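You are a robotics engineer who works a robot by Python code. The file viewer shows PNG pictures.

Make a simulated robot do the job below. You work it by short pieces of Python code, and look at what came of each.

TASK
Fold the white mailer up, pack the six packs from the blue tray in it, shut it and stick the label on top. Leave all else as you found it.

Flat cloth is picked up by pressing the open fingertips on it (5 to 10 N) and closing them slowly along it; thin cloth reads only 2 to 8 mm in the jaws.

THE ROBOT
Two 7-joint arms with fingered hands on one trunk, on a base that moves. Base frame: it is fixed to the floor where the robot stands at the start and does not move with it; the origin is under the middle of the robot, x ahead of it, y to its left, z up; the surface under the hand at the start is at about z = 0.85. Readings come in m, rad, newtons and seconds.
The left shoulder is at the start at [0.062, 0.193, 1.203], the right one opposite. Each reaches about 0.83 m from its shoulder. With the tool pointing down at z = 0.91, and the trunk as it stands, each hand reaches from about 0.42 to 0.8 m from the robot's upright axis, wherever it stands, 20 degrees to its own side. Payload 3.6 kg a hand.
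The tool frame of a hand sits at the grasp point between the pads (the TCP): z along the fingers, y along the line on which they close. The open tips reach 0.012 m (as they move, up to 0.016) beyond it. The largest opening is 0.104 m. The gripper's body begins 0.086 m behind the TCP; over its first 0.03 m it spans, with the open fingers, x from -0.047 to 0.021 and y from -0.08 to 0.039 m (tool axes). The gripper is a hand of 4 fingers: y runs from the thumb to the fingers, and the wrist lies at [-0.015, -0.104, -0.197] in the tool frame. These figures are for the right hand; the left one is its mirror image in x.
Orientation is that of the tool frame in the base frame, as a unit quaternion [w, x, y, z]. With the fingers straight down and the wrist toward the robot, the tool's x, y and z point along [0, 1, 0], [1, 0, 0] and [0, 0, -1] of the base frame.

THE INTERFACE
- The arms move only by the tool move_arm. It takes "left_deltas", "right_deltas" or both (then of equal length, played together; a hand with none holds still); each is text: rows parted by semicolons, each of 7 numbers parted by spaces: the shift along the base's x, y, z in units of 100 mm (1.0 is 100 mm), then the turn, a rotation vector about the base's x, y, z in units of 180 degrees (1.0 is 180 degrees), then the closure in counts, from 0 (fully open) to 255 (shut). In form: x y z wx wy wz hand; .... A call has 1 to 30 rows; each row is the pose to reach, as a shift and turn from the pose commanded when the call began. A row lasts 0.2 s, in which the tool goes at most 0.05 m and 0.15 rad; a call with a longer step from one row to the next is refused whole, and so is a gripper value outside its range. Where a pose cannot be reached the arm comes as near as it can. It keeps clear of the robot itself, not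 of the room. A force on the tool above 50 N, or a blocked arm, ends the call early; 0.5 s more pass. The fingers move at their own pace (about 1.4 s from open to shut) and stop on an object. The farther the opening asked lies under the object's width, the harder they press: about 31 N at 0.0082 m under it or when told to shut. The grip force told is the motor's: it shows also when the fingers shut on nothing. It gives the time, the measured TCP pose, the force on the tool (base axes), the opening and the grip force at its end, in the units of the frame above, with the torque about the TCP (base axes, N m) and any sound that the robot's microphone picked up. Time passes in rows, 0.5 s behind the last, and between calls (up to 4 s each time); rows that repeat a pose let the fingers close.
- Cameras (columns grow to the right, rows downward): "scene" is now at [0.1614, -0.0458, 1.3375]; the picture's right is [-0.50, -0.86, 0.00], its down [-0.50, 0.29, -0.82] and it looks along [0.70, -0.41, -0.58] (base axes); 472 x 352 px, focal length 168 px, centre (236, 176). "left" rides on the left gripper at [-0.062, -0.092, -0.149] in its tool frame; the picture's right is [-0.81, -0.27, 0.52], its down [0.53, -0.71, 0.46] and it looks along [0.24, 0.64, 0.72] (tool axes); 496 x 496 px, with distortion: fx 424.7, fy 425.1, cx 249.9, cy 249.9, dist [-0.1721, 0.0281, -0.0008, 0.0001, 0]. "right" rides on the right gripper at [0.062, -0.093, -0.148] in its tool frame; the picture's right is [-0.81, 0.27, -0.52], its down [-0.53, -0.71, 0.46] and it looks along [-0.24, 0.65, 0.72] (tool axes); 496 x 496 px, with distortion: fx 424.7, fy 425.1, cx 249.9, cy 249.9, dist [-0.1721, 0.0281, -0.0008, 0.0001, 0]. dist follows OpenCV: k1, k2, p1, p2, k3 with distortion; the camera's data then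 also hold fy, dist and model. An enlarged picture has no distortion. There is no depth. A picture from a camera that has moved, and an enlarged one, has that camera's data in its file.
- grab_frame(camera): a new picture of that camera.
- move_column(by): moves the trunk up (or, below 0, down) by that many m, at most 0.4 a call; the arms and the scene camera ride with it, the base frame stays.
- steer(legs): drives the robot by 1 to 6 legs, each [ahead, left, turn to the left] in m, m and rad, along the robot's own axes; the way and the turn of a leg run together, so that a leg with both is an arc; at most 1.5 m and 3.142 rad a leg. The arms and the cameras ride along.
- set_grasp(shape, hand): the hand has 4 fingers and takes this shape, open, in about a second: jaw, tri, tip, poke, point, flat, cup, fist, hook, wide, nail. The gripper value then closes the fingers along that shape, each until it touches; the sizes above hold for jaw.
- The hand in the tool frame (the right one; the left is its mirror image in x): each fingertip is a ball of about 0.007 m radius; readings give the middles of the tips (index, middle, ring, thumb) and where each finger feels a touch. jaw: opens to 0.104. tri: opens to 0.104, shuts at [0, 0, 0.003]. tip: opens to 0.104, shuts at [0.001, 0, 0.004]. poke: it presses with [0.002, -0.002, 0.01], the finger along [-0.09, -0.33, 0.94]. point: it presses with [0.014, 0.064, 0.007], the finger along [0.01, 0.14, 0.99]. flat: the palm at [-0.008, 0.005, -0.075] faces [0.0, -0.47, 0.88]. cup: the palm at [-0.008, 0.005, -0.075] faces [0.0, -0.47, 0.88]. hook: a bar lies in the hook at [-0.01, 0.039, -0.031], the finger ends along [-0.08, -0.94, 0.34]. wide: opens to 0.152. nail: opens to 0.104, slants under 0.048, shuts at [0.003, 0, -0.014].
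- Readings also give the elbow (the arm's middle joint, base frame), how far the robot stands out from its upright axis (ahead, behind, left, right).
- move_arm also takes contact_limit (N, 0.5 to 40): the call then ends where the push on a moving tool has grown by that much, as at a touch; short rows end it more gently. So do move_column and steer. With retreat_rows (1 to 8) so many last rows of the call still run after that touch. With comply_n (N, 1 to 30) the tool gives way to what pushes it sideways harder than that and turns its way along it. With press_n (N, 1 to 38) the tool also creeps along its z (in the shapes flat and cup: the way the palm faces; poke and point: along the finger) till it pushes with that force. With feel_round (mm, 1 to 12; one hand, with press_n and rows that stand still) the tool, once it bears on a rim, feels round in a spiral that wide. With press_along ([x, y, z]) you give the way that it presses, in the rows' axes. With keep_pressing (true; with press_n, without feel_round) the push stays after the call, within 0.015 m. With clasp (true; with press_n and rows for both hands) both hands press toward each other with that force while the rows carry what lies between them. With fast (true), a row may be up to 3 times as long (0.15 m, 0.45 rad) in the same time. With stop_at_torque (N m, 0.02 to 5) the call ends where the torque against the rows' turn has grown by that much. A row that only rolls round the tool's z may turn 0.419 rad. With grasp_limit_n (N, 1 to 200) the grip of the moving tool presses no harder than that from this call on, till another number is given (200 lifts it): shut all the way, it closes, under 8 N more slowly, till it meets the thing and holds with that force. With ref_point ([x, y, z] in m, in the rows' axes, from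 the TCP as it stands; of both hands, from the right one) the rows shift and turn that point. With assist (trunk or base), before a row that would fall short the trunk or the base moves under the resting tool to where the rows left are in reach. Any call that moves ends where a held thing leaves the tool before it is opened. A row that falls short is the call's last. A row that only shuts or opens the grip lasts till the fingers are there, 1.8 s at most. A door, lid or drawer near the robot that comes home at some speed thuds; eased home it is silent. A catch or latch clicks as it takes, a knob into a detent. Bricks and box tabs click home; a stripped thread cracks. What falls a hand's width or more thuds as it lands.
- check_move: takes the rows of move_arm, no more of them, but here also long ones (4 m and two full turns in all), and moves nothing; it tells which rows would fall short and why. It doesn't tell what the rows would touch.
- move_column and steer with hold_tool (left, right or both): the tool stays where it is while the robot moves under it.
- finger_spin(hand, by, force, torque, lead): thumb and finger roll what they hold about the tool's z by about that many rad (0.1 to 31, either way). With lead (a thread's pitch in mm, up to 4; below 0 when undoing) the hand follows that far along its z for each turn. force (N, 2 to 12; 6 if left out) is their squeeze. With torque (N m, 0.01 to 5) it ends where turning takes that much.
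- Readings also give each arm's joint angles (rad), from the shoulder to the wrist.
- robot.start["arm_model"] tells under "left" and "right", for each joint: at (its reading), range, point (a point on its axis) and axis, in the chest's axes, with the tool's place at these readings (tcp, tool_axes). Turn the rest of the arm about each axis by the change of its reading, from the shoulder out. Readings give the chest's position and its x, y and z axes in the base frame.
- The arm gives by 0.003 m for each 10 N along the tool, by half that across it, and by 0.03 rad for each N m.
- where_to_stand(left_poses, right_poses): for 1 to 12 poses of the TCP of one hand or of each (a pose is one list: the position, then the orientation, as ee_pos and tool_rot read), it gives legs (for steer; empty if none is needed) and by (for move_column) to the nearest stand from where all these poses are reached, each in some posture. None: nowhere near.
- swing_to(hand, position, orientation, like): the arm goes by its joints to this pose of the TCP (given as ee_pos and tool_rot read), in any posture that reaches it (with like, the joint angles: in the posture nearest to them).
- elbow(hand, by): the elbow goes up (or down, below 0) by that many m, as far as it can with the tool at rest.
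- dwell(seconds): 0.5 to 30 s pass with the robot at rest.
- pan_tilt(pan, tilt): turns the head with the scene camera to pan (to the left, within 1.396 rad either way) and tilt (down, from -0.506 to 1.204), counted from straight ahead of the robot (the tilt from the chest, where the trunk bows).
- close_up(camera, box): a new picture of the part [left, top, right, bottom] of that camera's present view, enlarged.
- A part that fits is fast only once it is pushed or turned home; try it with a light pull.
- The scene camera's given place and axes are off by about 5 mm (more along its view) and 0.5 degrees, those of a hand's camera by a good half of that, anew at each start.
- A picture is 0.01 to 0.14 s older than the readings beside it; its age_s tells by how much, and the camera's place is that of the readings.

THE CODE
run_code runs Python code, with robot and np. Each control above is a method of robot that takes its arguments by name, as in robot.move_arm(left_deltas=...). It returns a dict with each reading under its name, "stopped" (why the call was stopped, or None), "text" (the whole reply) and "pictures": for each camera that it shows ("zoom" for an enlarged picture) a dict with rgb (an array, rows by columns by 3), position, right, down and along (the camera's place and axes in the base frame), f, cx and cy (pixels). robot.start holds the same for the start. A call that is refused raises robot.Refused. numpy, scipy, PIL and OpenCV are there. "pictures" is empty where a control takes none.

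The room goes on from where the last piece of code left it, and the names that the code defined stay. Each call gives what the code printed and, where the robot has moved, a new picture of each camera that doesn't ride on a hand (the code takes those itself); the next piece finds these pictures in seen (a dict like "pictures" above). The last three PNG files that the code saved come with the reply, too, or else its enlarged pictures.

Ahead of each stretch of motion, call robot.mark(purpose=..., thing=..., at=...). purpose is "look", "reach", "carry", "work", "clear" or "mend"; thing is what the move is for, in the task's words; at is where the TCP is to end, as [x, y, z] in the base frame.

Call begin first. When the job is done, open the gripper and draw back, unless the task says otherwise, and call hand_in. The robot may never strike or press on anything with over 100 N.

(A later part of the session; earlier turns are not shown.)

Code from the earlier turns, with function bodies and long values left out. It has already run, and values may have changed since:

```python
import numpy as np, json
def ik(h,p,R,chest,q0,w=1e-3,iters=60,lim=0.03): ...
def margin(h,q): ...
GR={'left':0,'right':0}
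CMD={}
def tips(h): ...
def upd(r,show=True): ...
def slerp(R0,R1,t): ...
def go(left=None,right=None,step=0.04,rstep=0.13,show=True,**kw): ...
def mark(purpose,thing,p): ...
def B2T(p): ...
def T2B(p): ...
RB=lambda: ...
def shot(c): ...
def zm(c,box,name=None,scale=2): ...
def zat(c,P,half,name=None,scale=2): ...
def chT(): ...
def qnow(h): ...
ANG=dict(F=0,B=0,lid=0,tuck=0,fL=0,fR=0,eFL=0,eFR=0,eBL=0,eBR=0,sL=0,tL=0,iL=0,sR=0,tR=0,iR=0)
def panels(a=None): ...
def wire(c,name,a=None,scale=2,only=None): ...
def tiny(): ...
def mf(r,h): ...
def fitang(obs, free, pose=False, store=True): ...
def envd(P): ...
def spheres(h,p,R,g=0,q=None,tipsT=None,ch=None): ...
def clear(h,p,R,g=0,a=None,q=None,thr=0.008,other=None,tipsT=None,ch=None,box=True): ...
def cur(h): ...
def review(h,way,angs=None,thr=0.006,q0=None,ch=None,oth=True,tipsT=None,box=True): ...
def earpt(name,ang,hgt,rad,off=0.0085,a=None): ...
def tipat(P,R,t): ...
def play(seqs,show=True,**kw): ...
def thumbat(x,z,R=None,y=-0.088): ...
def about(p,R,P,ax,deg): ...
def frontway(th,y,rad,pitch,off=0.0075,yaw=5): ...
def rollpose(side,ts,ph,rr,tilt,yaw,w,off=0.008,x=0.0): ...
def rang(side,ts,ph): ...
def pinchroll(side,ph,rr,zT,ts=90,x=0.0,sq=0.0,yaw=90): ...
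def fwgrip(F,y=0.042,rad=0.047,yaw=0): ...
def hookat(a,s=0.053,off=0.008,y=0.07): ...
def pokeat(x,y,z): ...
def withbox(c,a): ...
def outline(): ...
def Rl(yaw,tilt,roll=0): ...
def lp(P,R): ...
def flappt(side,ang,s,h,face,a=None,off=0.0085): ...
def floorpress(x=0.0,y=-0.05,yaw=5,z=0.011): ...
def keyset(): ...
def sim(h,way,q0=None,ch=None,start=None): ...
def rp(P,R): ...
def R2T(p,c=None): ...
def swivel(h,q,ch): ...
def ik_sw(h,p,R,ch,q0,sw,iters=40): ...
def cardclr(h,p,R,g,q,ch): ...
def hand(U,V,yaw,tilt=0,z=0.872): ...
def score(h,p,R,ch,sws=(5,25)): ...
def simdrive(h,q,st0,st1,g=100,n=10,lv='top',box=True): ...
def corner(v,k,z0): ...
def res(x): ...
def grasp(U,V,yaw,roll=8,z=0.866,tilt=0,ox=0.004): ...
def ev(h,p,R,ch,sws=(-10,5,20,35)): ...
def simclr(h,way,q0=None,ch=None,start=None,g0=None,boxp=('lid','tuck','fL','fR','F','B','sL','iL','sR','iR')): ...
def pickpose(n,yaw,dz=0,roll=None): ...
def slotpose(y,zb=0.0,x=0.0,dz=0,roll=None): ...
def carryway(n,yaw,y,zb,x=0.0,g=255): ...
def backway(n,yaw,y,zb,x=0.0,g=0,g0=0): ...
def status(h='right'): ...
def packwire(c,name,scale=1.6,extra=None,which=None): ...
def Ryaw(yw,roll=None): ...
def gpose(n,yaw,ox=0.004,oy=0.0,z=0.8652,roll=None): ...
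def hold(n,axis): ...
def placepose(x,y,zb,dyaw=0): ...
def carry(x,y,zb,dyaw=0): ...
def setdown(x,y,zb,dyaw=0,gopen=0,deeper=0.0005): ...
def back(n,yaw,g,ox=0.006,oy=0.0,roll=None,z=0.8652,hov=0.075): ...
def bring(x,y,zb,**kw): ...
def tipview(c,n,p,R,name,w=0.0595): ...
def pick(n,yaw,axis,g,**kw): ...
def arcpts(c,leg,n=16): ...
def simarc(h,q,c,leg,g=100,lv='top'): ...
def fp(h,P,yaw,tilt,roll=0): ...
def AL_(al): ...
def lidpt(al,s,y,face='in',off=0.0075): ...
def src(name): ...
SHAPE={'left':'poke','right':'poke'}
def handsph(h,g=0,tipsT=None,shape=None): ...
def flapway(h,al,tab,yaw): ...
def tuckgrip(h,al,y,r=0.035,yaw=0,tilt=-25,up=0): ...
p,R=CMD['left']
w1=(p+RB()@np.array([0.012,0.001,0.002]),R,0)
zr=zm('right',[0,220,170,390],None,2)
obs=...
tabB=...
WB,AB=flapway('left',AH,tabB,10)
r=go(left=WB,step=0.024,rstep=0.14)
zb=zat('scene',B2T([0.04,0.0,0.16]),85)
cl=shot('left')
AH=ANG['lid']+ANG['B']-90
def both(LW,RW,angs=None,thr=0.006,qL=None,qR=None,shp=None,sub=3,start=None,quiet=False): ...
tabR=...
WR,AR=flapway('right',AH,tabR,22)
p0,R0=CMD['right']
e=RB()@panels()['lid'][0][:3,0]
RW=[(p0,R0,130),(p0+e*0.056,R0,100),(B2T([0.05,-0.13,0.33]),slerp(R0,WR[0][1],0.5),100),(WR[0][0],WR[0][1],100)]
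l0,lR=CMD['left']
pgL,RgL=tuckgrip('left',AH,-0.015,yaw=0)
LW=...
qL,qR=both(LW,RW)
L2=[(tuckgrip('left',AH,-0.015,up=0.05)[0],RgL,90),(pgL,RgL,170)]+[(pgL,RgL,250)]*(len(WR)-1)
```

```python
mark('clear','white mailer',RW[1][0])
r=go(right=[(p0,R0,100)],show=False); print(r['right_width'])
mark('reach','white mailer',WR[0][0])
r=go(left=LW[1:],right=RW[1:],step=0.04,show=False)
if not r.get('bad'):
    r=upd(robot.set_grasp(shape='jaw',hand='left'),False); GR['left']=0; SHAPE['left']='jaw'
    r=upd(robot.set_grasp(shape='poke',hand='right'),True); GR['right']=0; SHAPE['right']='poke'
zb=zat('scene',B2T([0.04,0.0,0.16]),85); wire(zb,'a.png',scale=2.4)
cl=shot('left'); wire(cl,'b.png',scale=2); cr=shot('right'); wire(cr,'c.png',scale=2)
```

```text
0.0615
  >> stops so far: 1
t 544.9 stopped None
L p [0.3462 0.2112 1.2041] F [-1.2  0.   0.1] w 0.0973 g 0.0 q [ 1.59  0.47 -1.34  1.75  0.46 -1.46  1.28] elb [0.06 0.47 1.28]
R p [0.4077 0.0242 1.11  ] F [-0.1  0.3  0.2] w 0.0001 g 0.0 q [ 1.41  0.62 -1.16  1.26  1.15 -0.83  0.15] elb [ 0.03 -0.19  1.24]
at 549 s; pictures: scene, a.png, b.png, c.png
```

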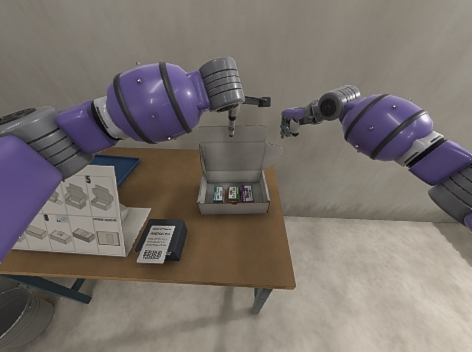

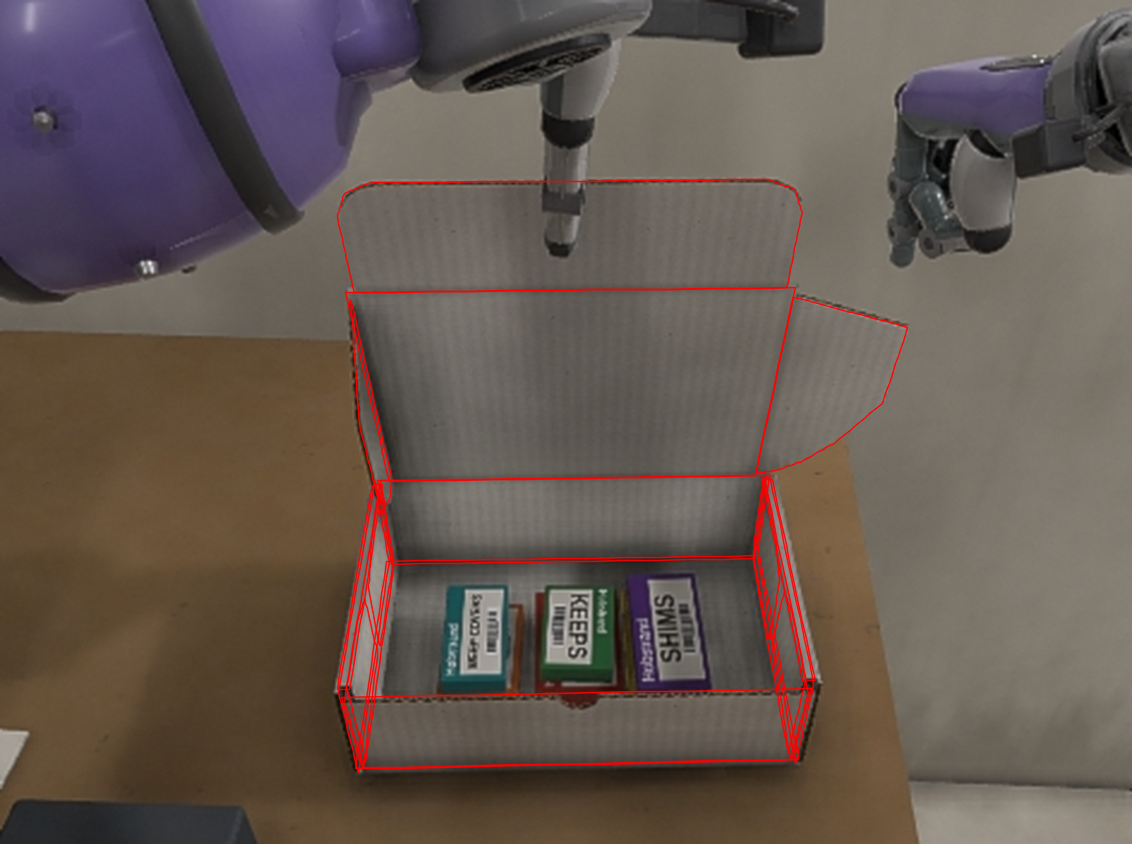

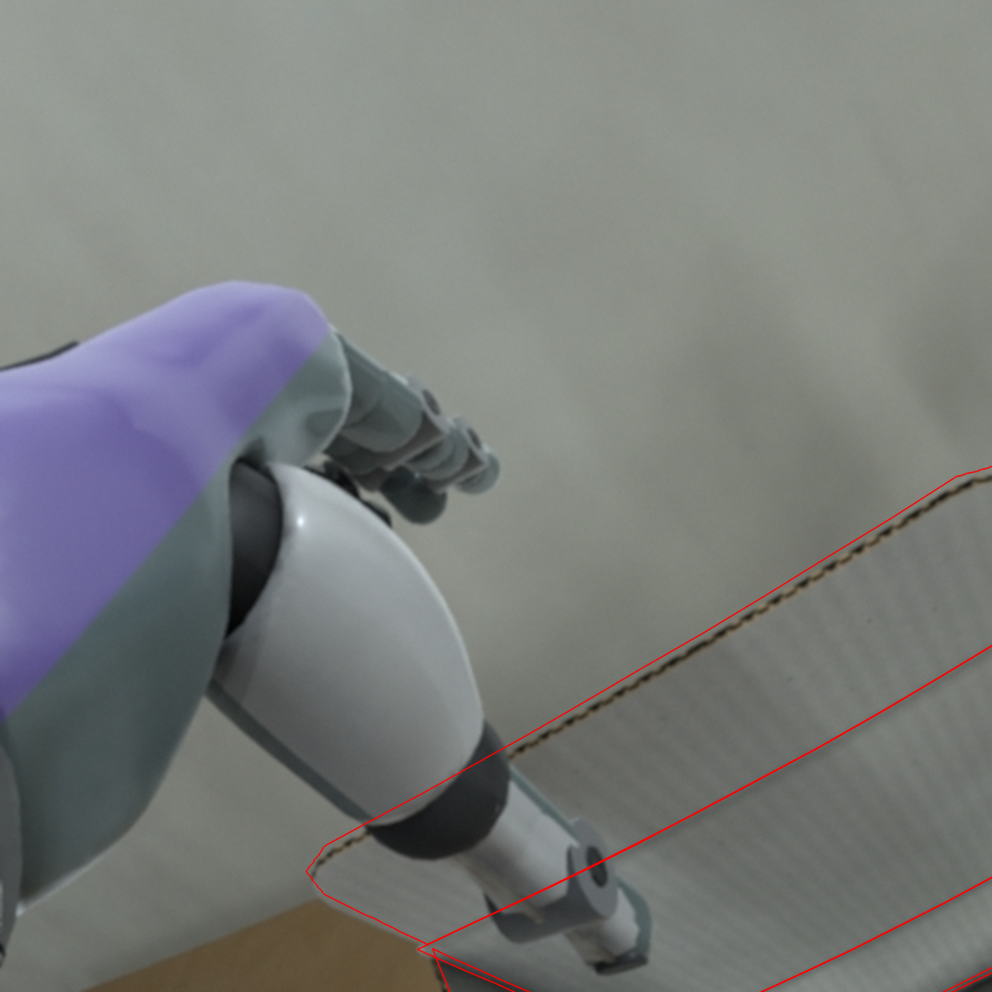

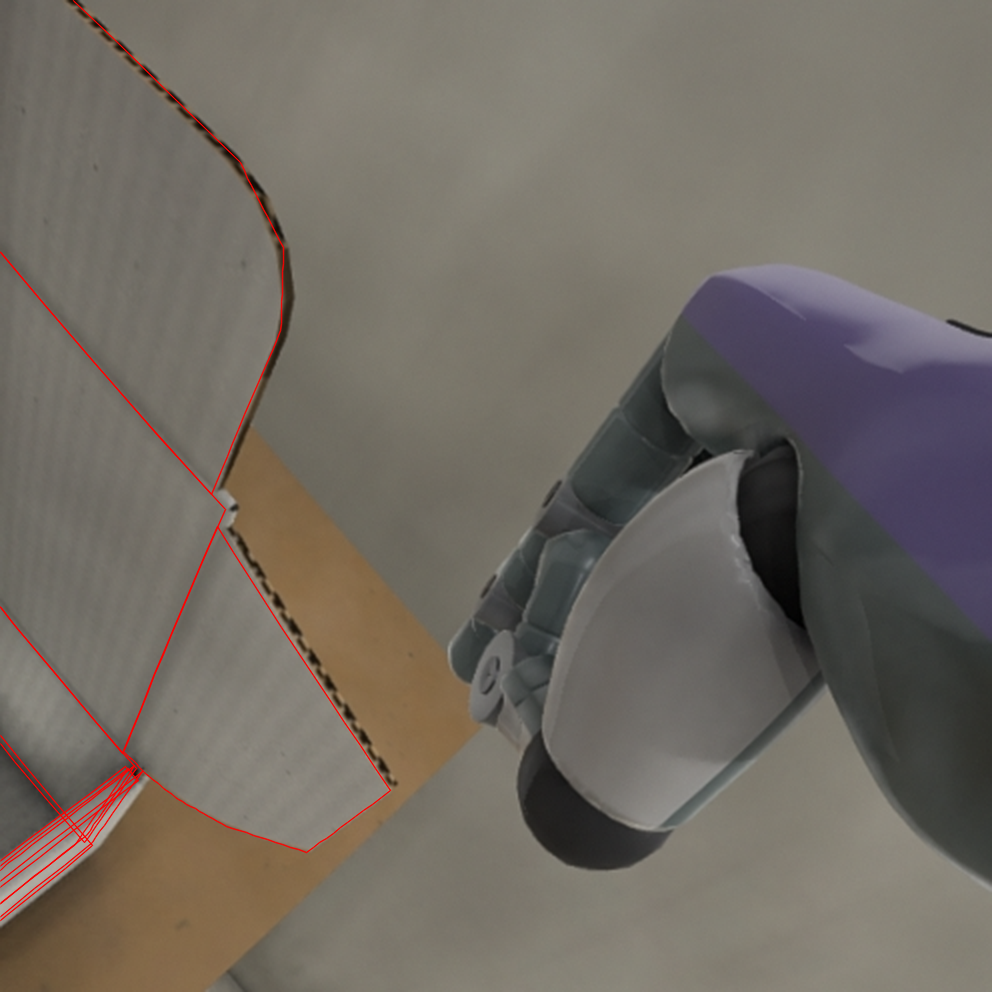

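```python
pgL,RgL=tuckgrip('left',AH,-0.022,yaw=-2)
way=[(tuckgrip('left',AH,-0.018,up=0.048)[0],RgL,90),(pgL,RgL,170)]
mark('reach','white mailer',pgL)
r=go(left=way,step=0.02,show=False)
if not r.get('bad'): r=go(left=[(pgL,RgL,255)],grasp_limit_n=200)
zb=zat('scene',B2T([0.04,0.0,0.16]),85); wire(zb,'a.png',scale=2.4)
cr=shot('right'); wire(cr,'c.png',scale=2)
```

```text
>> left_mean force: [0.02, -0.12, -0.04]
  >> left_touch: [[-0.0061, -0.0005, 0.0031], [0.0104, -0.0008, 0.0024], [0.0282, -0.0011, 0.0006], [-0.0003, -0.0039, 0.0028]]
  >> right_mean force: [0.18, -0.35, 0.07]
  >> left joints allow a turn about the tool's z of: [2.094, -1.571]
  >> stops so far: 1
t 552.5 stopped None
L p [0.3758 0.1835 1.134 ] F [-0.4  0.2 -0.7] w 0.0 g 31.0 q [ 1.5   0.37 -1.41  1.57  0.34 -1.3   1.33] elb [0.06 0.45 1.25]
R p [0.4089 0.0252 1.1082] F [ 0.4 -0.5  0.6] w 0.0001 g 0.2 q [ 1.41  0.62 -1.16  1.26  1.15 -0.83  0.15] elb [ 0.03 -0.19  1.24]
at 552 s; pictures: scene, a.png, c.png
```

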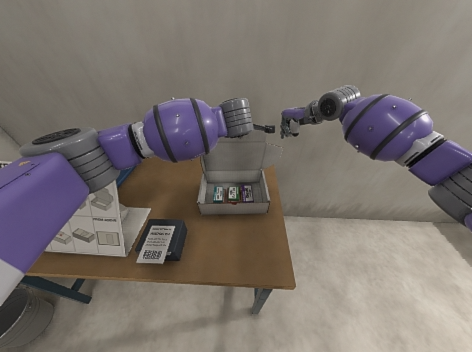

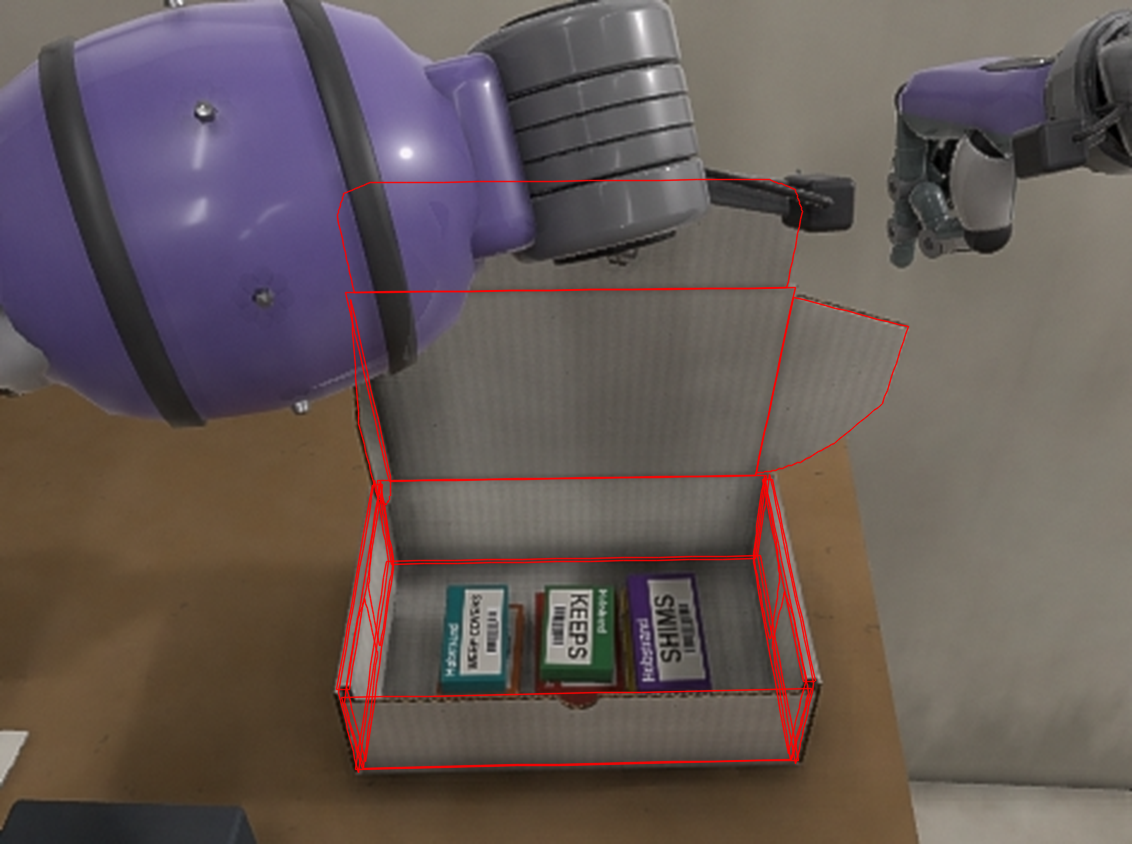

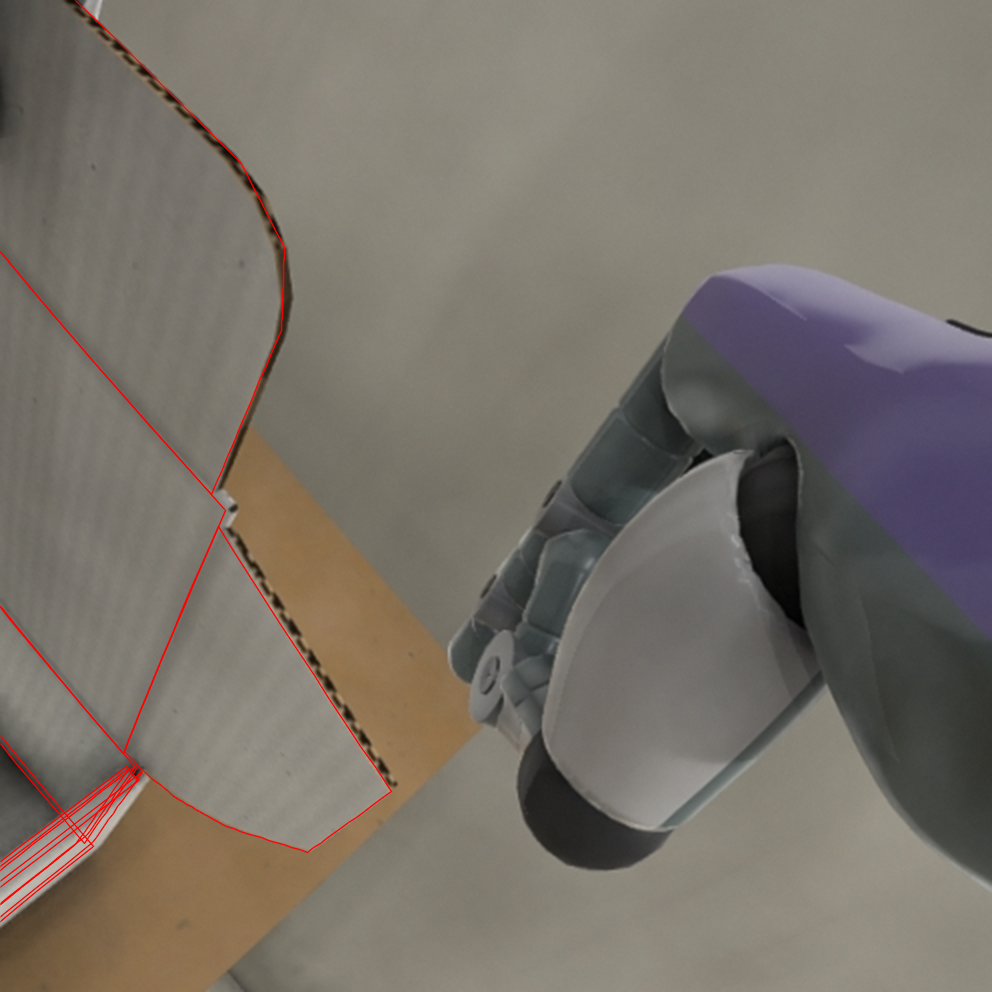

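```python
tabR=[(1,0.156,0.056,0.0135,0,-13),(1,0.134,0.056,0.0125,0,-12),(3,0.134,0.056,0.007,0,-12),(17,0.134,0.056,0.007,0,-14),(31,0.134,0.056,0.007,0,-16),(45,0.133,0.056,0.007,0,-19),(60,0.133,0.056,0.007,0,-22),(75,0.132,0.056,0.007,0,-26),(90,0.131,0.056,0.007,0,-31),(105,0.128,0.055,0.007,0,-37),(120,0.124,0.054,0.007,0,-45),(135,0.12,0.053,0.007,0,-53),(150,0.118,0.052,0.007,0,-59),(165,0.118,0.052,0.007,0,-63),(180,0.118,0.052,0.007,0,-65),(180,0.118,0.052,0.0,0,-65)]
WR,AR=flapway('right',AH,tabR,22)
review('right',WR,AR,thr=0.0)
mark('work','white mailer',WR[-1][0])
r=go(right=WR+[WR[-1]]*2,step=0.016,rstep=0.12); print(mf(r,'left'),mf(r,'right'))
ANG['fR']=175
zb=zat('scene',B2T([0.04,0.0,0.16]),85); wire(zb,'a.png',scale=2.4)
cl=shot('left'); wire(cl,'b.png',scale=2); cr=shot('right'); wire(cr,'c.png',scale=2)
```

```text
0 [ 0.073 -0.18   0.236] m0.99  {}
1 [ 0.076 -0.18   0.214] m0.96  {}
2 [ 0.069 -0.18   0.213] m0.99  {}
3 [ 0.055 -0.18   0.21 ] m1.05  {}
4 [ 0.042 -0.177  0.207] m1.09  {'fR:indexTip': 0}
5 [ 0.03  -0.17   0.204] m0.99  {'fR:indexTip': 0}
6 [ 0.02  -0.16   0.202] m0.91  {}
7 [ 0.012 -0.147  0.2  ] m0.85  {}
8 [ 0.008 -0.133  0.198] m0.80  {'fR:indexTip': 0}
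9 [ 0.009 -0.119  0.195] m0.80  {}
10 [ 0.014 -0.105  0.192] m0.84  {}
11 [ 0.021 -0.093  0.189] m0.86  {}
12 [ 0.031 -0.084  0.189] m0.72  {}
13 [ 0.043 -0.077  0.191] m0.62  {}
14 [ 0.056 -0.073  0.193] m0.57  {'lid:indexTip': 0, 'fR:indexTip': 0}
15 [ 0.062 -0.073  0.195] m0.56  {'lid:index': -1, 'lid:indexTip': -7, 'fR:index': -1, 'fR:indexTip': -7}
  >> left_mean force: [2.23, 0.4, 0.11]
  >> left_touch: [[-0.0058, 0.0013, 0.0037], [0.0096, -0.0017, 0.0015], [0.026, -0.0046, -0.0025], [-0.0007, -0.0035, 0.0027]]
  >> right_mean force: [-2.46, 0.53, -1.94]
  >> right_touch: [[0.0042, 0.0029, 0.0111], -, -, -]
  >> right joints allow a turn about the tool's z of: [0.524, -3.142]
  >> stops so far: 1
t 557.3 stopped None
L p [0.3762 0.1831 1.1342] F [2.5 0.6 0.4] w 0.0 g 30.8 q [ 1.5   0.37 -1.41  1.57  0.34 -1.3   1.32] elb [0.06 0.44 1.25]
R p [0.3936 0.1318 1.0471] F [-2.3 -0.  -2.5] w 0.0001 g 0.1 q [ 0.6   0.18 -0.44  1.28 -0.28  0.18  0.64] elb [-0.07 -0.07  1.05]
[2.0605 0.942  0.11  ] [-2.5145 -0.0984 -1.94  ]
at 557 s; pictures: scene, a.png, b.png, c.png
```

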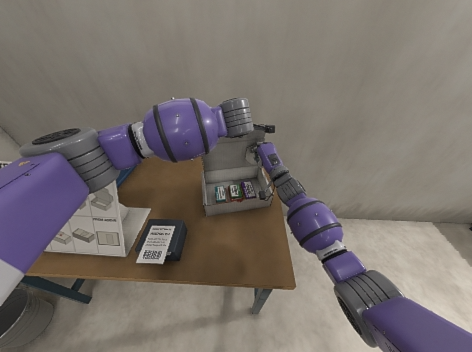

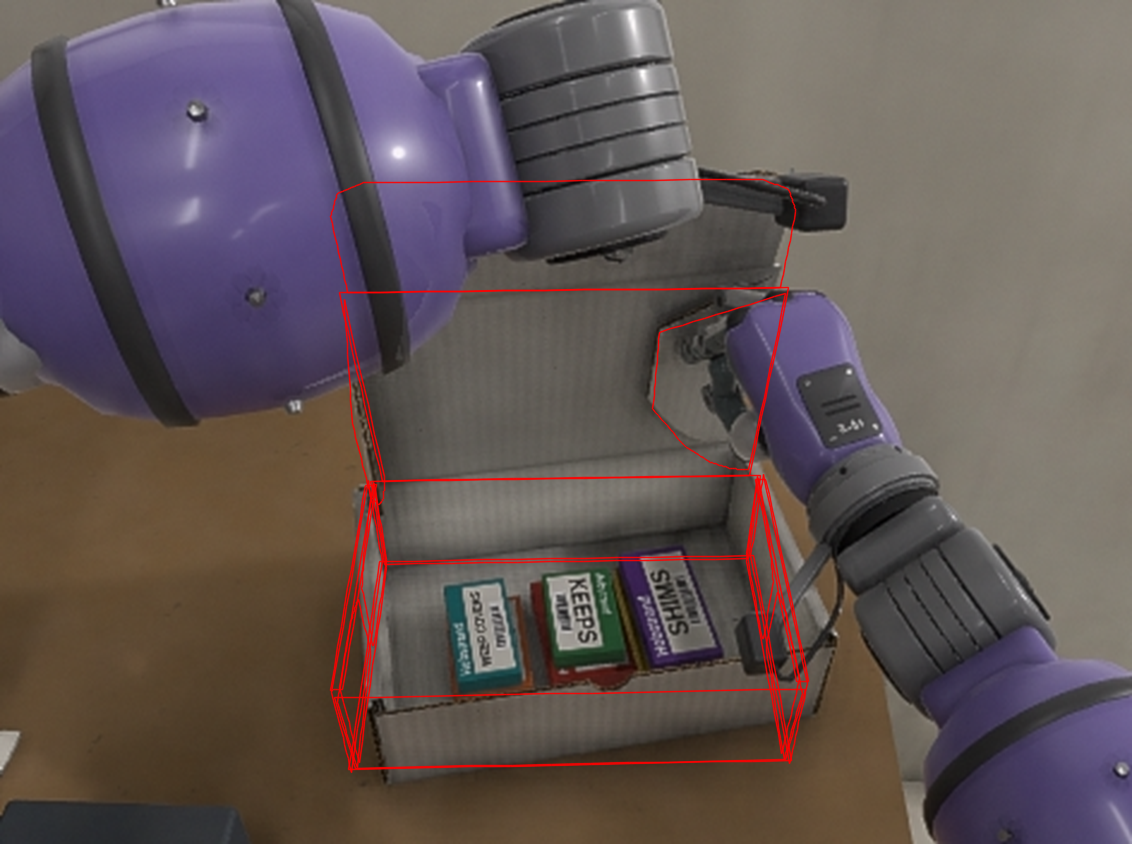

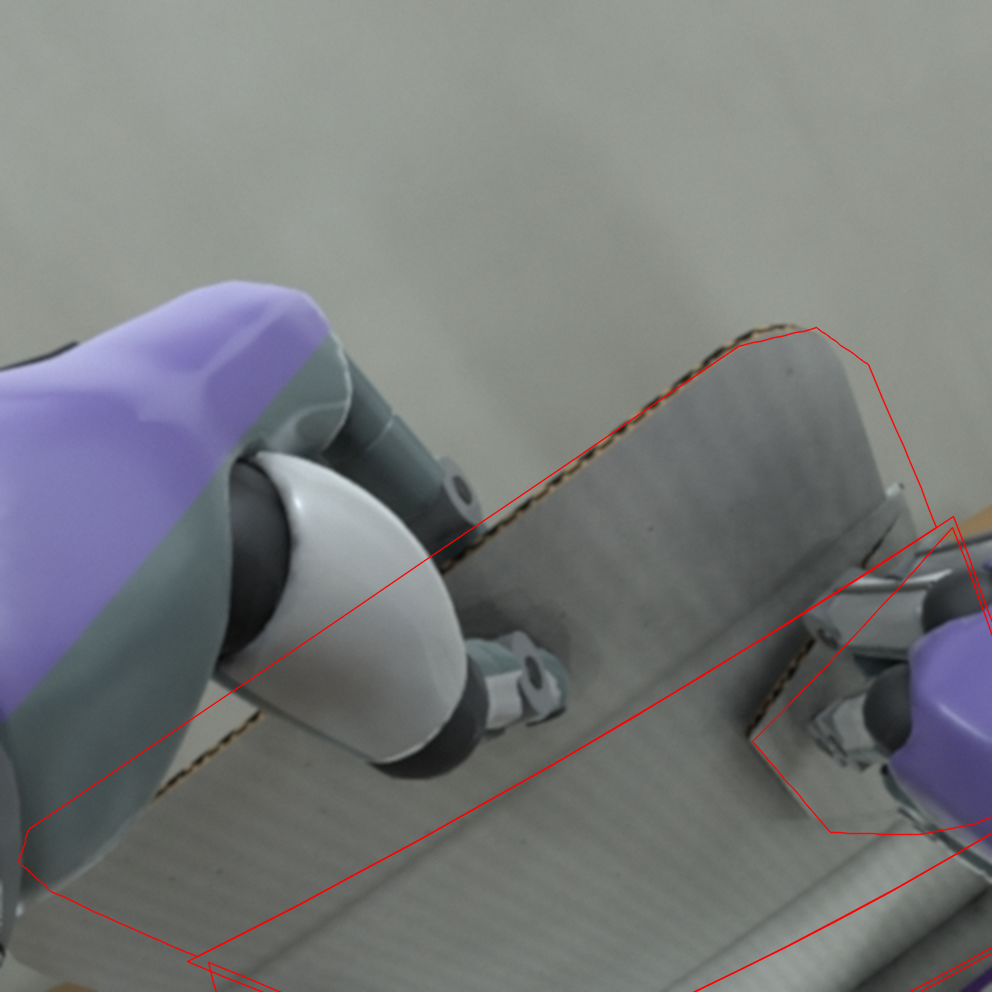

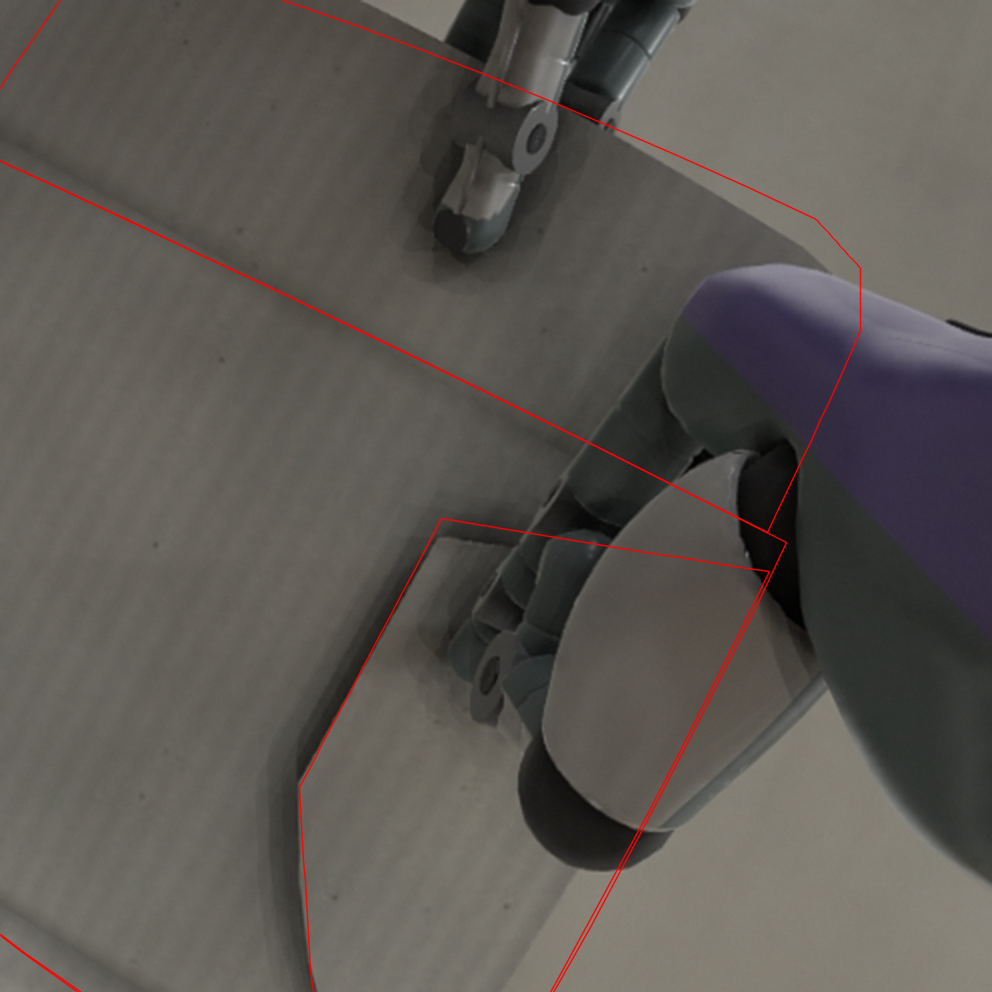

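```python
obs=[(zb,387,782,2.4,'sL',(-.088,.1336),-0.003),(zb,817,715,2.4,'sR',(-.088,-.1336),-0.003),(zb,779,265,2.4,'lid',(.338,-.1254),0),(zb,372,713,2.4,'F',(-.1652,.13),-0.003),
(cl,894,488,2,'lid',(.338,-.1254),0),(cl,754,735,2,'fR',(.305,-.1916),-0.003),(cr,441,536,2,'fR',(.305,-.1916),-0.003),(cr,299,787,2,'fR',(.239,-.1916),-0.003)]
withbox((0.33,0.19),12); fitang(obs,['lid','fR'],pose=True)
AH=ANG['lid']+ANG['B']-90; print(AH,T2B(tips('right')[0]),T2B(tips('left')[3]))
tabB=[(158,0.118,0.053,0.007,0,-63),(138,0.116,0.054,0.007,0,-58),(119,0.113,0.056,0.007,0,-54),(102,0.11,0.06,0.007,0,-52),(97,0.108,0.078,0.007,0,-52),(100,0.104,0.094,0.007,0,-54)]
WB,AB=flapway('right',AH,tabB,16)
WB+=[fp('right',B2T([-0.02,-0.06,0.172]),18,-60),fp('right',lidpt(AH,0.09,-0.018,off=0.035),18,-65)]; AB[-1]=AB[-2]; AB+=[AB[-1]]*2
review('right',WB,AB,thr=0.008)
wire(zb,'a.png',scale=2.4)
```

```text
{'lid': 13.8, 'fR': 168.1} [339.3 196.5  13.5] res px [ 5.3  2.2  5.5  2.5 22.5  1.2  5.   7.3]
12.706379764684115 [ 0.039  -0.0723  0.1928] [ 0.0266 -0.0215  0.2766]
0 [ 0.034 -0.079  0.188] m0.66  {'fR:index': 6, 'fR:indexTip': 0}
1 [ 0.02  -0.09   0.183] m0.78  {'fR:index': 5, 'fR:indexTip': 0}
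2 [ 0.01  -0.105  0.178] m0.88  {'fR:index': 4, 'fR:indexTip': 0}
3 [ 0.004 -0.121  0.174] m0.95  {'fR:indexP': 7, 'fR:index': 2, 'fR:indexTip': 0}
4 [-0.013 -0.124  0.168] m0.97  {'fR:indexTip': 4}
5 [-0.028 -0.117  0.16 ] m0.93  {}
6 [-0.021 -0.063  0.174] m0.77  {}
7 [ 0.031 -0.021  0.159] m0.49  {}
at 557 s; pictures: a.png
```

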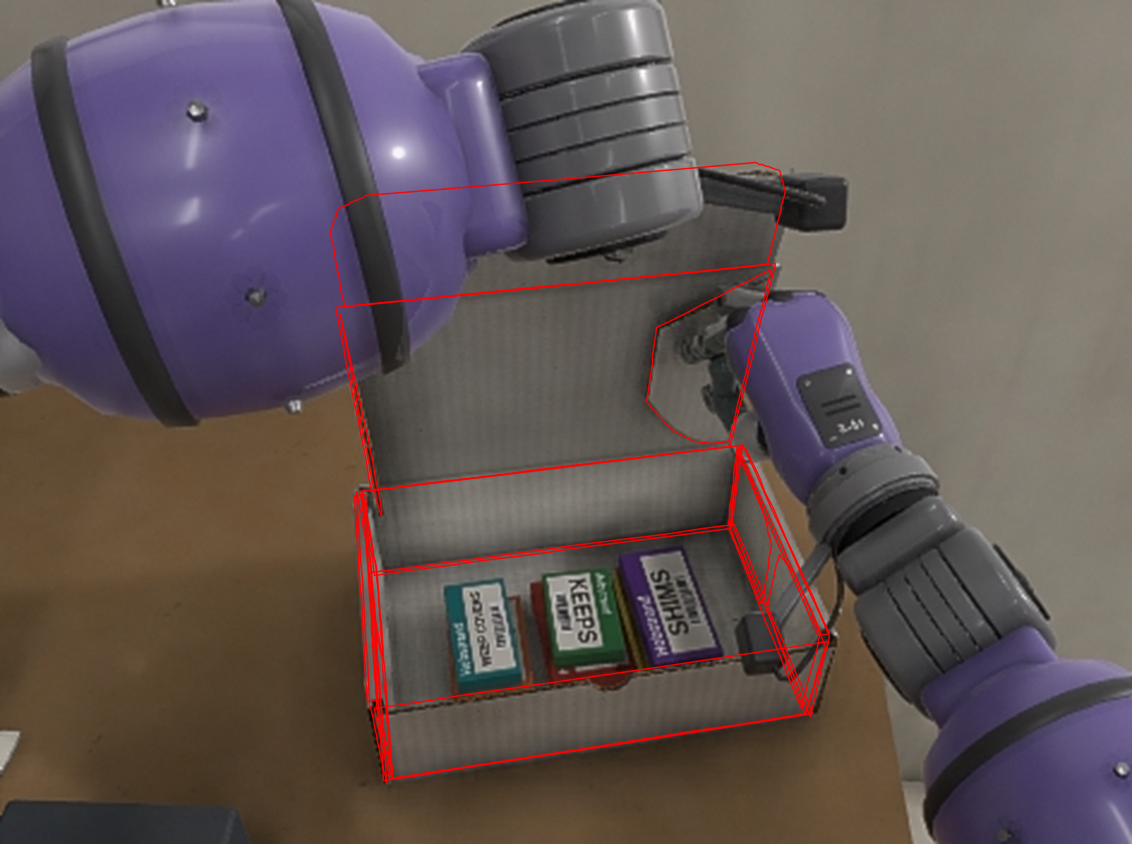

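```python
p,R=CMD['right']; w1=(p+RB()@np.array([0.007,0.002,-0.002]),R,0)
pl,Rl=CMD['left']; w2=(pl+RB()@np.array([-0.005,0,-0.002]),Rl,255)
mark('work','white mailer',w1[0])
r=go(left=[w2]*3,right=[w1]*3,step=0.02,show=False); print(r['stopped'],mf(r,'left'),mf(r,'right'))
zb=zat('scene',B2T([0.04,0.0,0.16]),85); wire(zb,'a.png',scale=2.4)
cl=shot('left'); wire(cl,'b.png',scale=2); cr=shot('right'); wire(cr,'c.png',scale=2)
```

```text
None [3.5207 1.262  0.01  ] [-4.3974 -0.1163 -0.27  ]
at 558 s; pictures: scene, a.png, b.png, c.png
```

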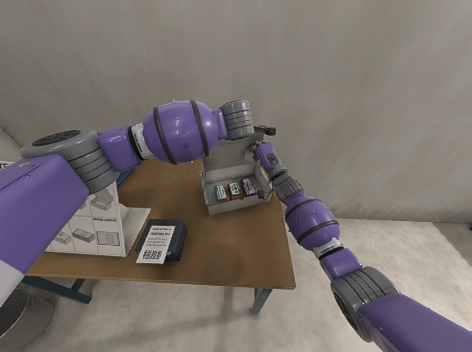

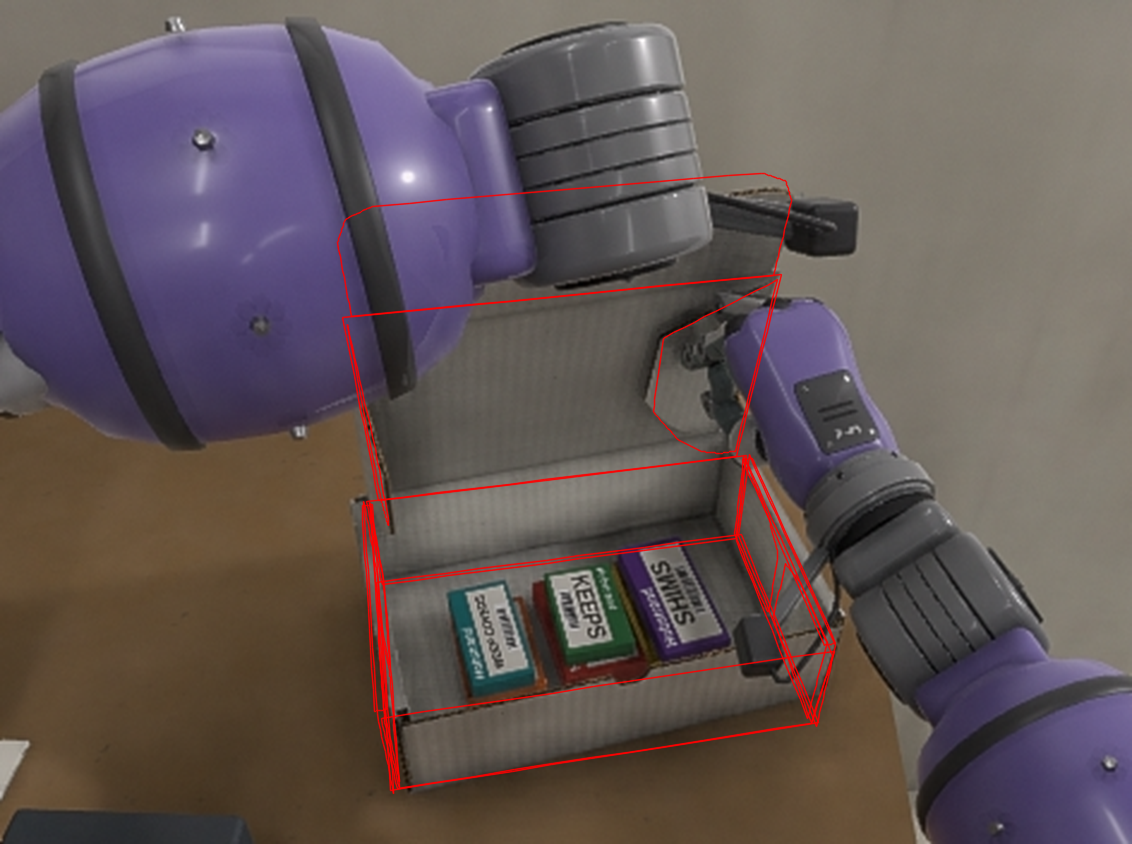

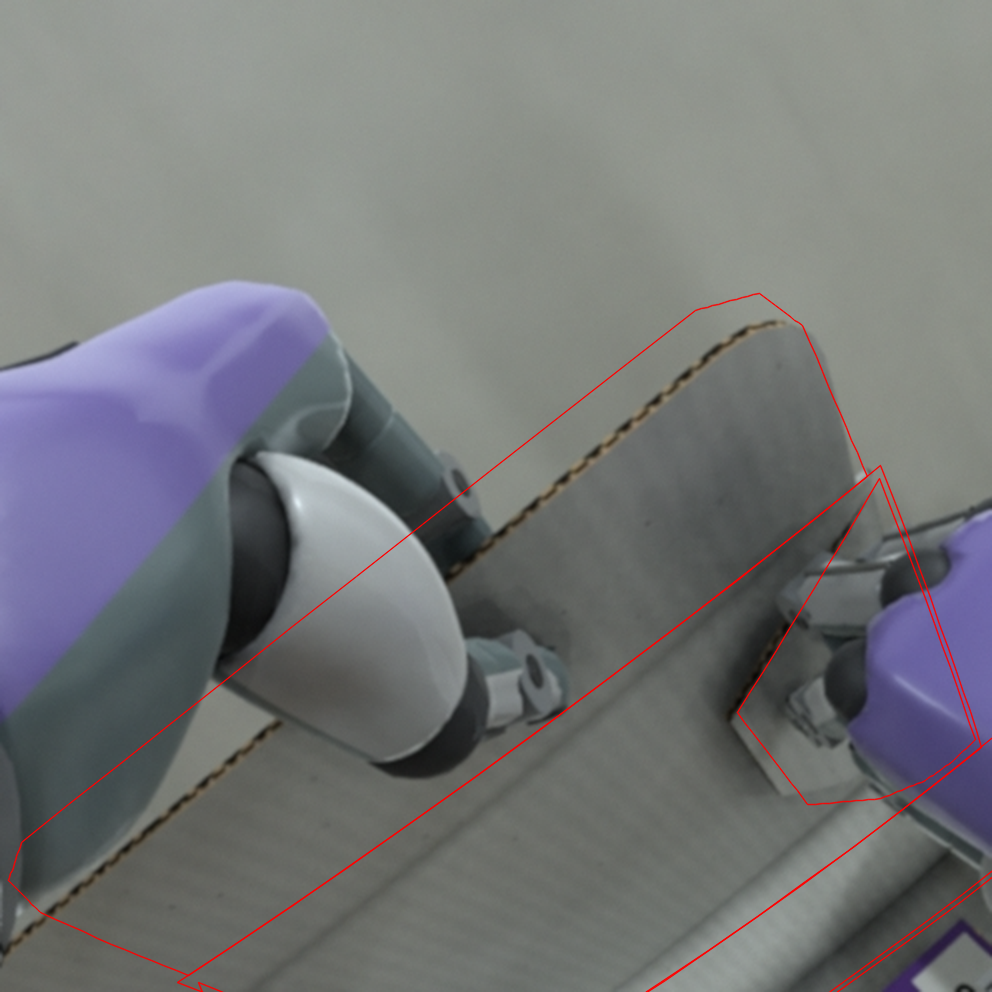

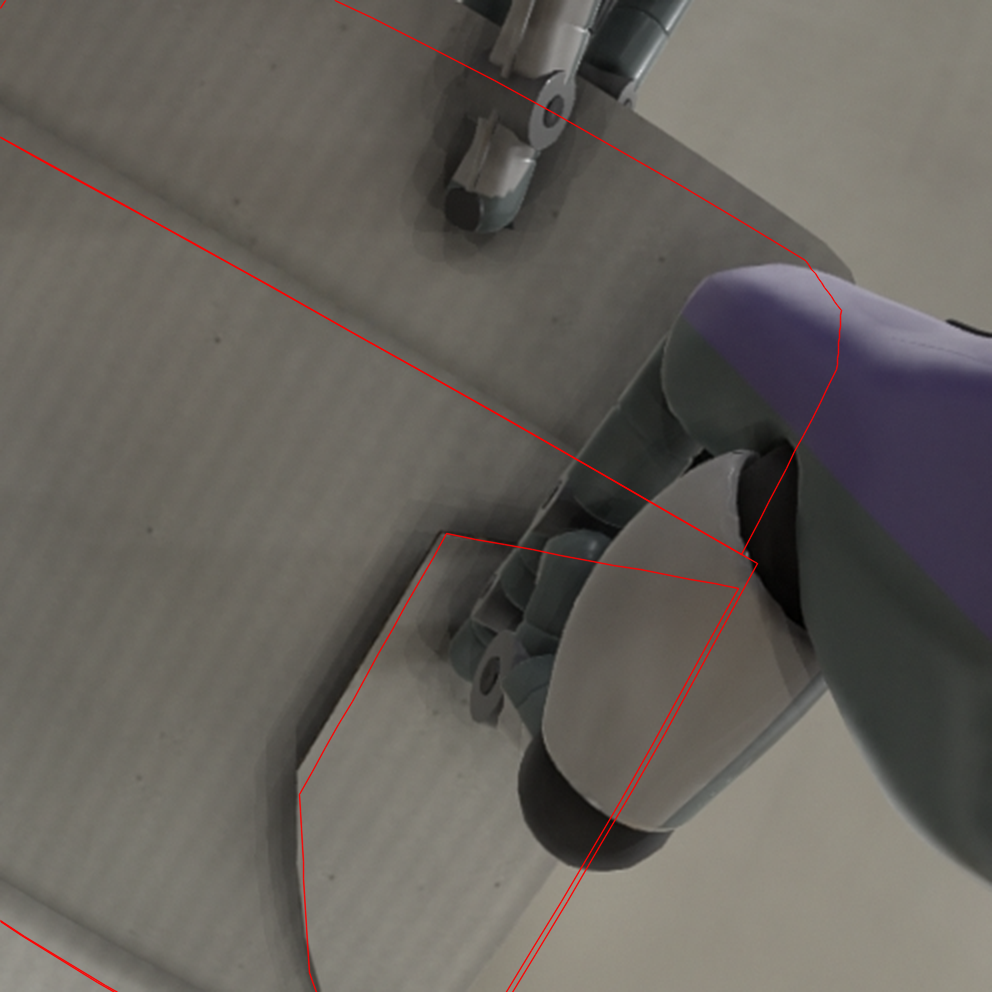

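```python
obs=[(zb,409,792,2.4,'sL',(-.088,.1336),-0.003),(zb,827,697,2.4,'sR',(-.088,-.1336),-0.003),(zb,775,277,2.4,'lid',(.338,-.1254),0),(zb,399,722,2.4,'F',(-.1652,.13),-0.003),
(cl,861,476,2,'lid',(.338,-.1254),0),(cl,734,717,2,'fR',(.305,-.1916),-0.003),(cr,443,531,2,'fR',(.305,-.1916),-0.003),(cr,297,773,2,'fR',(.239,-.1916),-0.003)]
withbox((0.35,0.19),19); fitang(obs,['lid','fR'],pose=True)
AH=ANG['lid']+ANG['B']-90; print(AH,T2B(tips('right')[0]),T2B(tips('left')[3]))
tabB=[(158,0.118,0.053,0.007,0,-65),(138,0.116,0.054,0.007,0,-61),(119,0.113,0.056,0.007,0,-58),(102,0.11,0.058,0.007,0,-56),(88,0.11,0.06,0.007,0,-55)]
WB,AB=flapway('right',AH,tabB,12)
review('right',WB,AB,thr=0.004)
mark('clear','white mailer',WB[-1][0])
r=go(right=WB,step=0.022,rstep=0.14); print(mf(r,'left'),mf(r,'right'))
ANG['fR']=93
zb=zat('scene',B2T([0.03,0.0,0.14]),85); wire(zb,'a.png',scale=2.4)
cl=shot('left'); wire(cl,'b.png',scale=2); cr=shot('right'); wire(cr,'c.png',scale=2)
```

```text
{'lid': 17.1, 'fR': 169.4} [347.7 197.1  18.4] res px [ 4.1  3.8 10.9  1.9 21.9  1.5 14.6 19.5]
16.079958513015683 [ 0.0318 -0.0706  0.1905] [ 0.0125 -0.0213  0.2753]
0 [ 0.027 -0.079  0.185] m0.62  {'fR:indexTip': 0}
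1 [ 0.014 -0.09   0.179] m0.72  {'fR:indexTip': 0}
2 [ 0.004 -0.105  0.173] m0.80  {'fR:index': 3, 'fR:indexTip': 0}
3 [-0.    -0.121  0.169] m0.86  {'fR:index': 2, 'fR:indexTip': 0}
4 [-0.001 -0.135  0.169] m0.90  {'fR:index': 1, 'fR:indexTip': 0}
  >> left_touch: [[-0.0068, 0.0015, 0.0035], [0.0088, -0.0018, 0.002], [0.0263, -0.0043, -0.0015], [-0.0008, -0.0032, 0.0033]]
  >> right joints allow a turn about the tool's z of: [1.222, -4.887]
  >> stops so far: 1
t 560.3 stopped None
L p [0.37   0.1813 1.1315] F [ 1.6 -1.  -0.4] w 0.0 g 31.2 q [ 1.49  0.38 -1.41  1.6   0.33 -1.32  1.34] elb [0.06 0.45 1.25]
R p [0.3887 0.0687 1.0214] F [0.3 0.5 0.2] w 0.0001 g 0.1 q [ 0.71  0.5  -0.7   1.3  -0.18  0.14  0.89] elb [-0.06 -0.16  1.08]
[ 1.2073 -1.4941 -0.4   ] [0.398  0.4019 0.2   ]
at 560 s; pictures: scene, a.png, b.png, c.png
```

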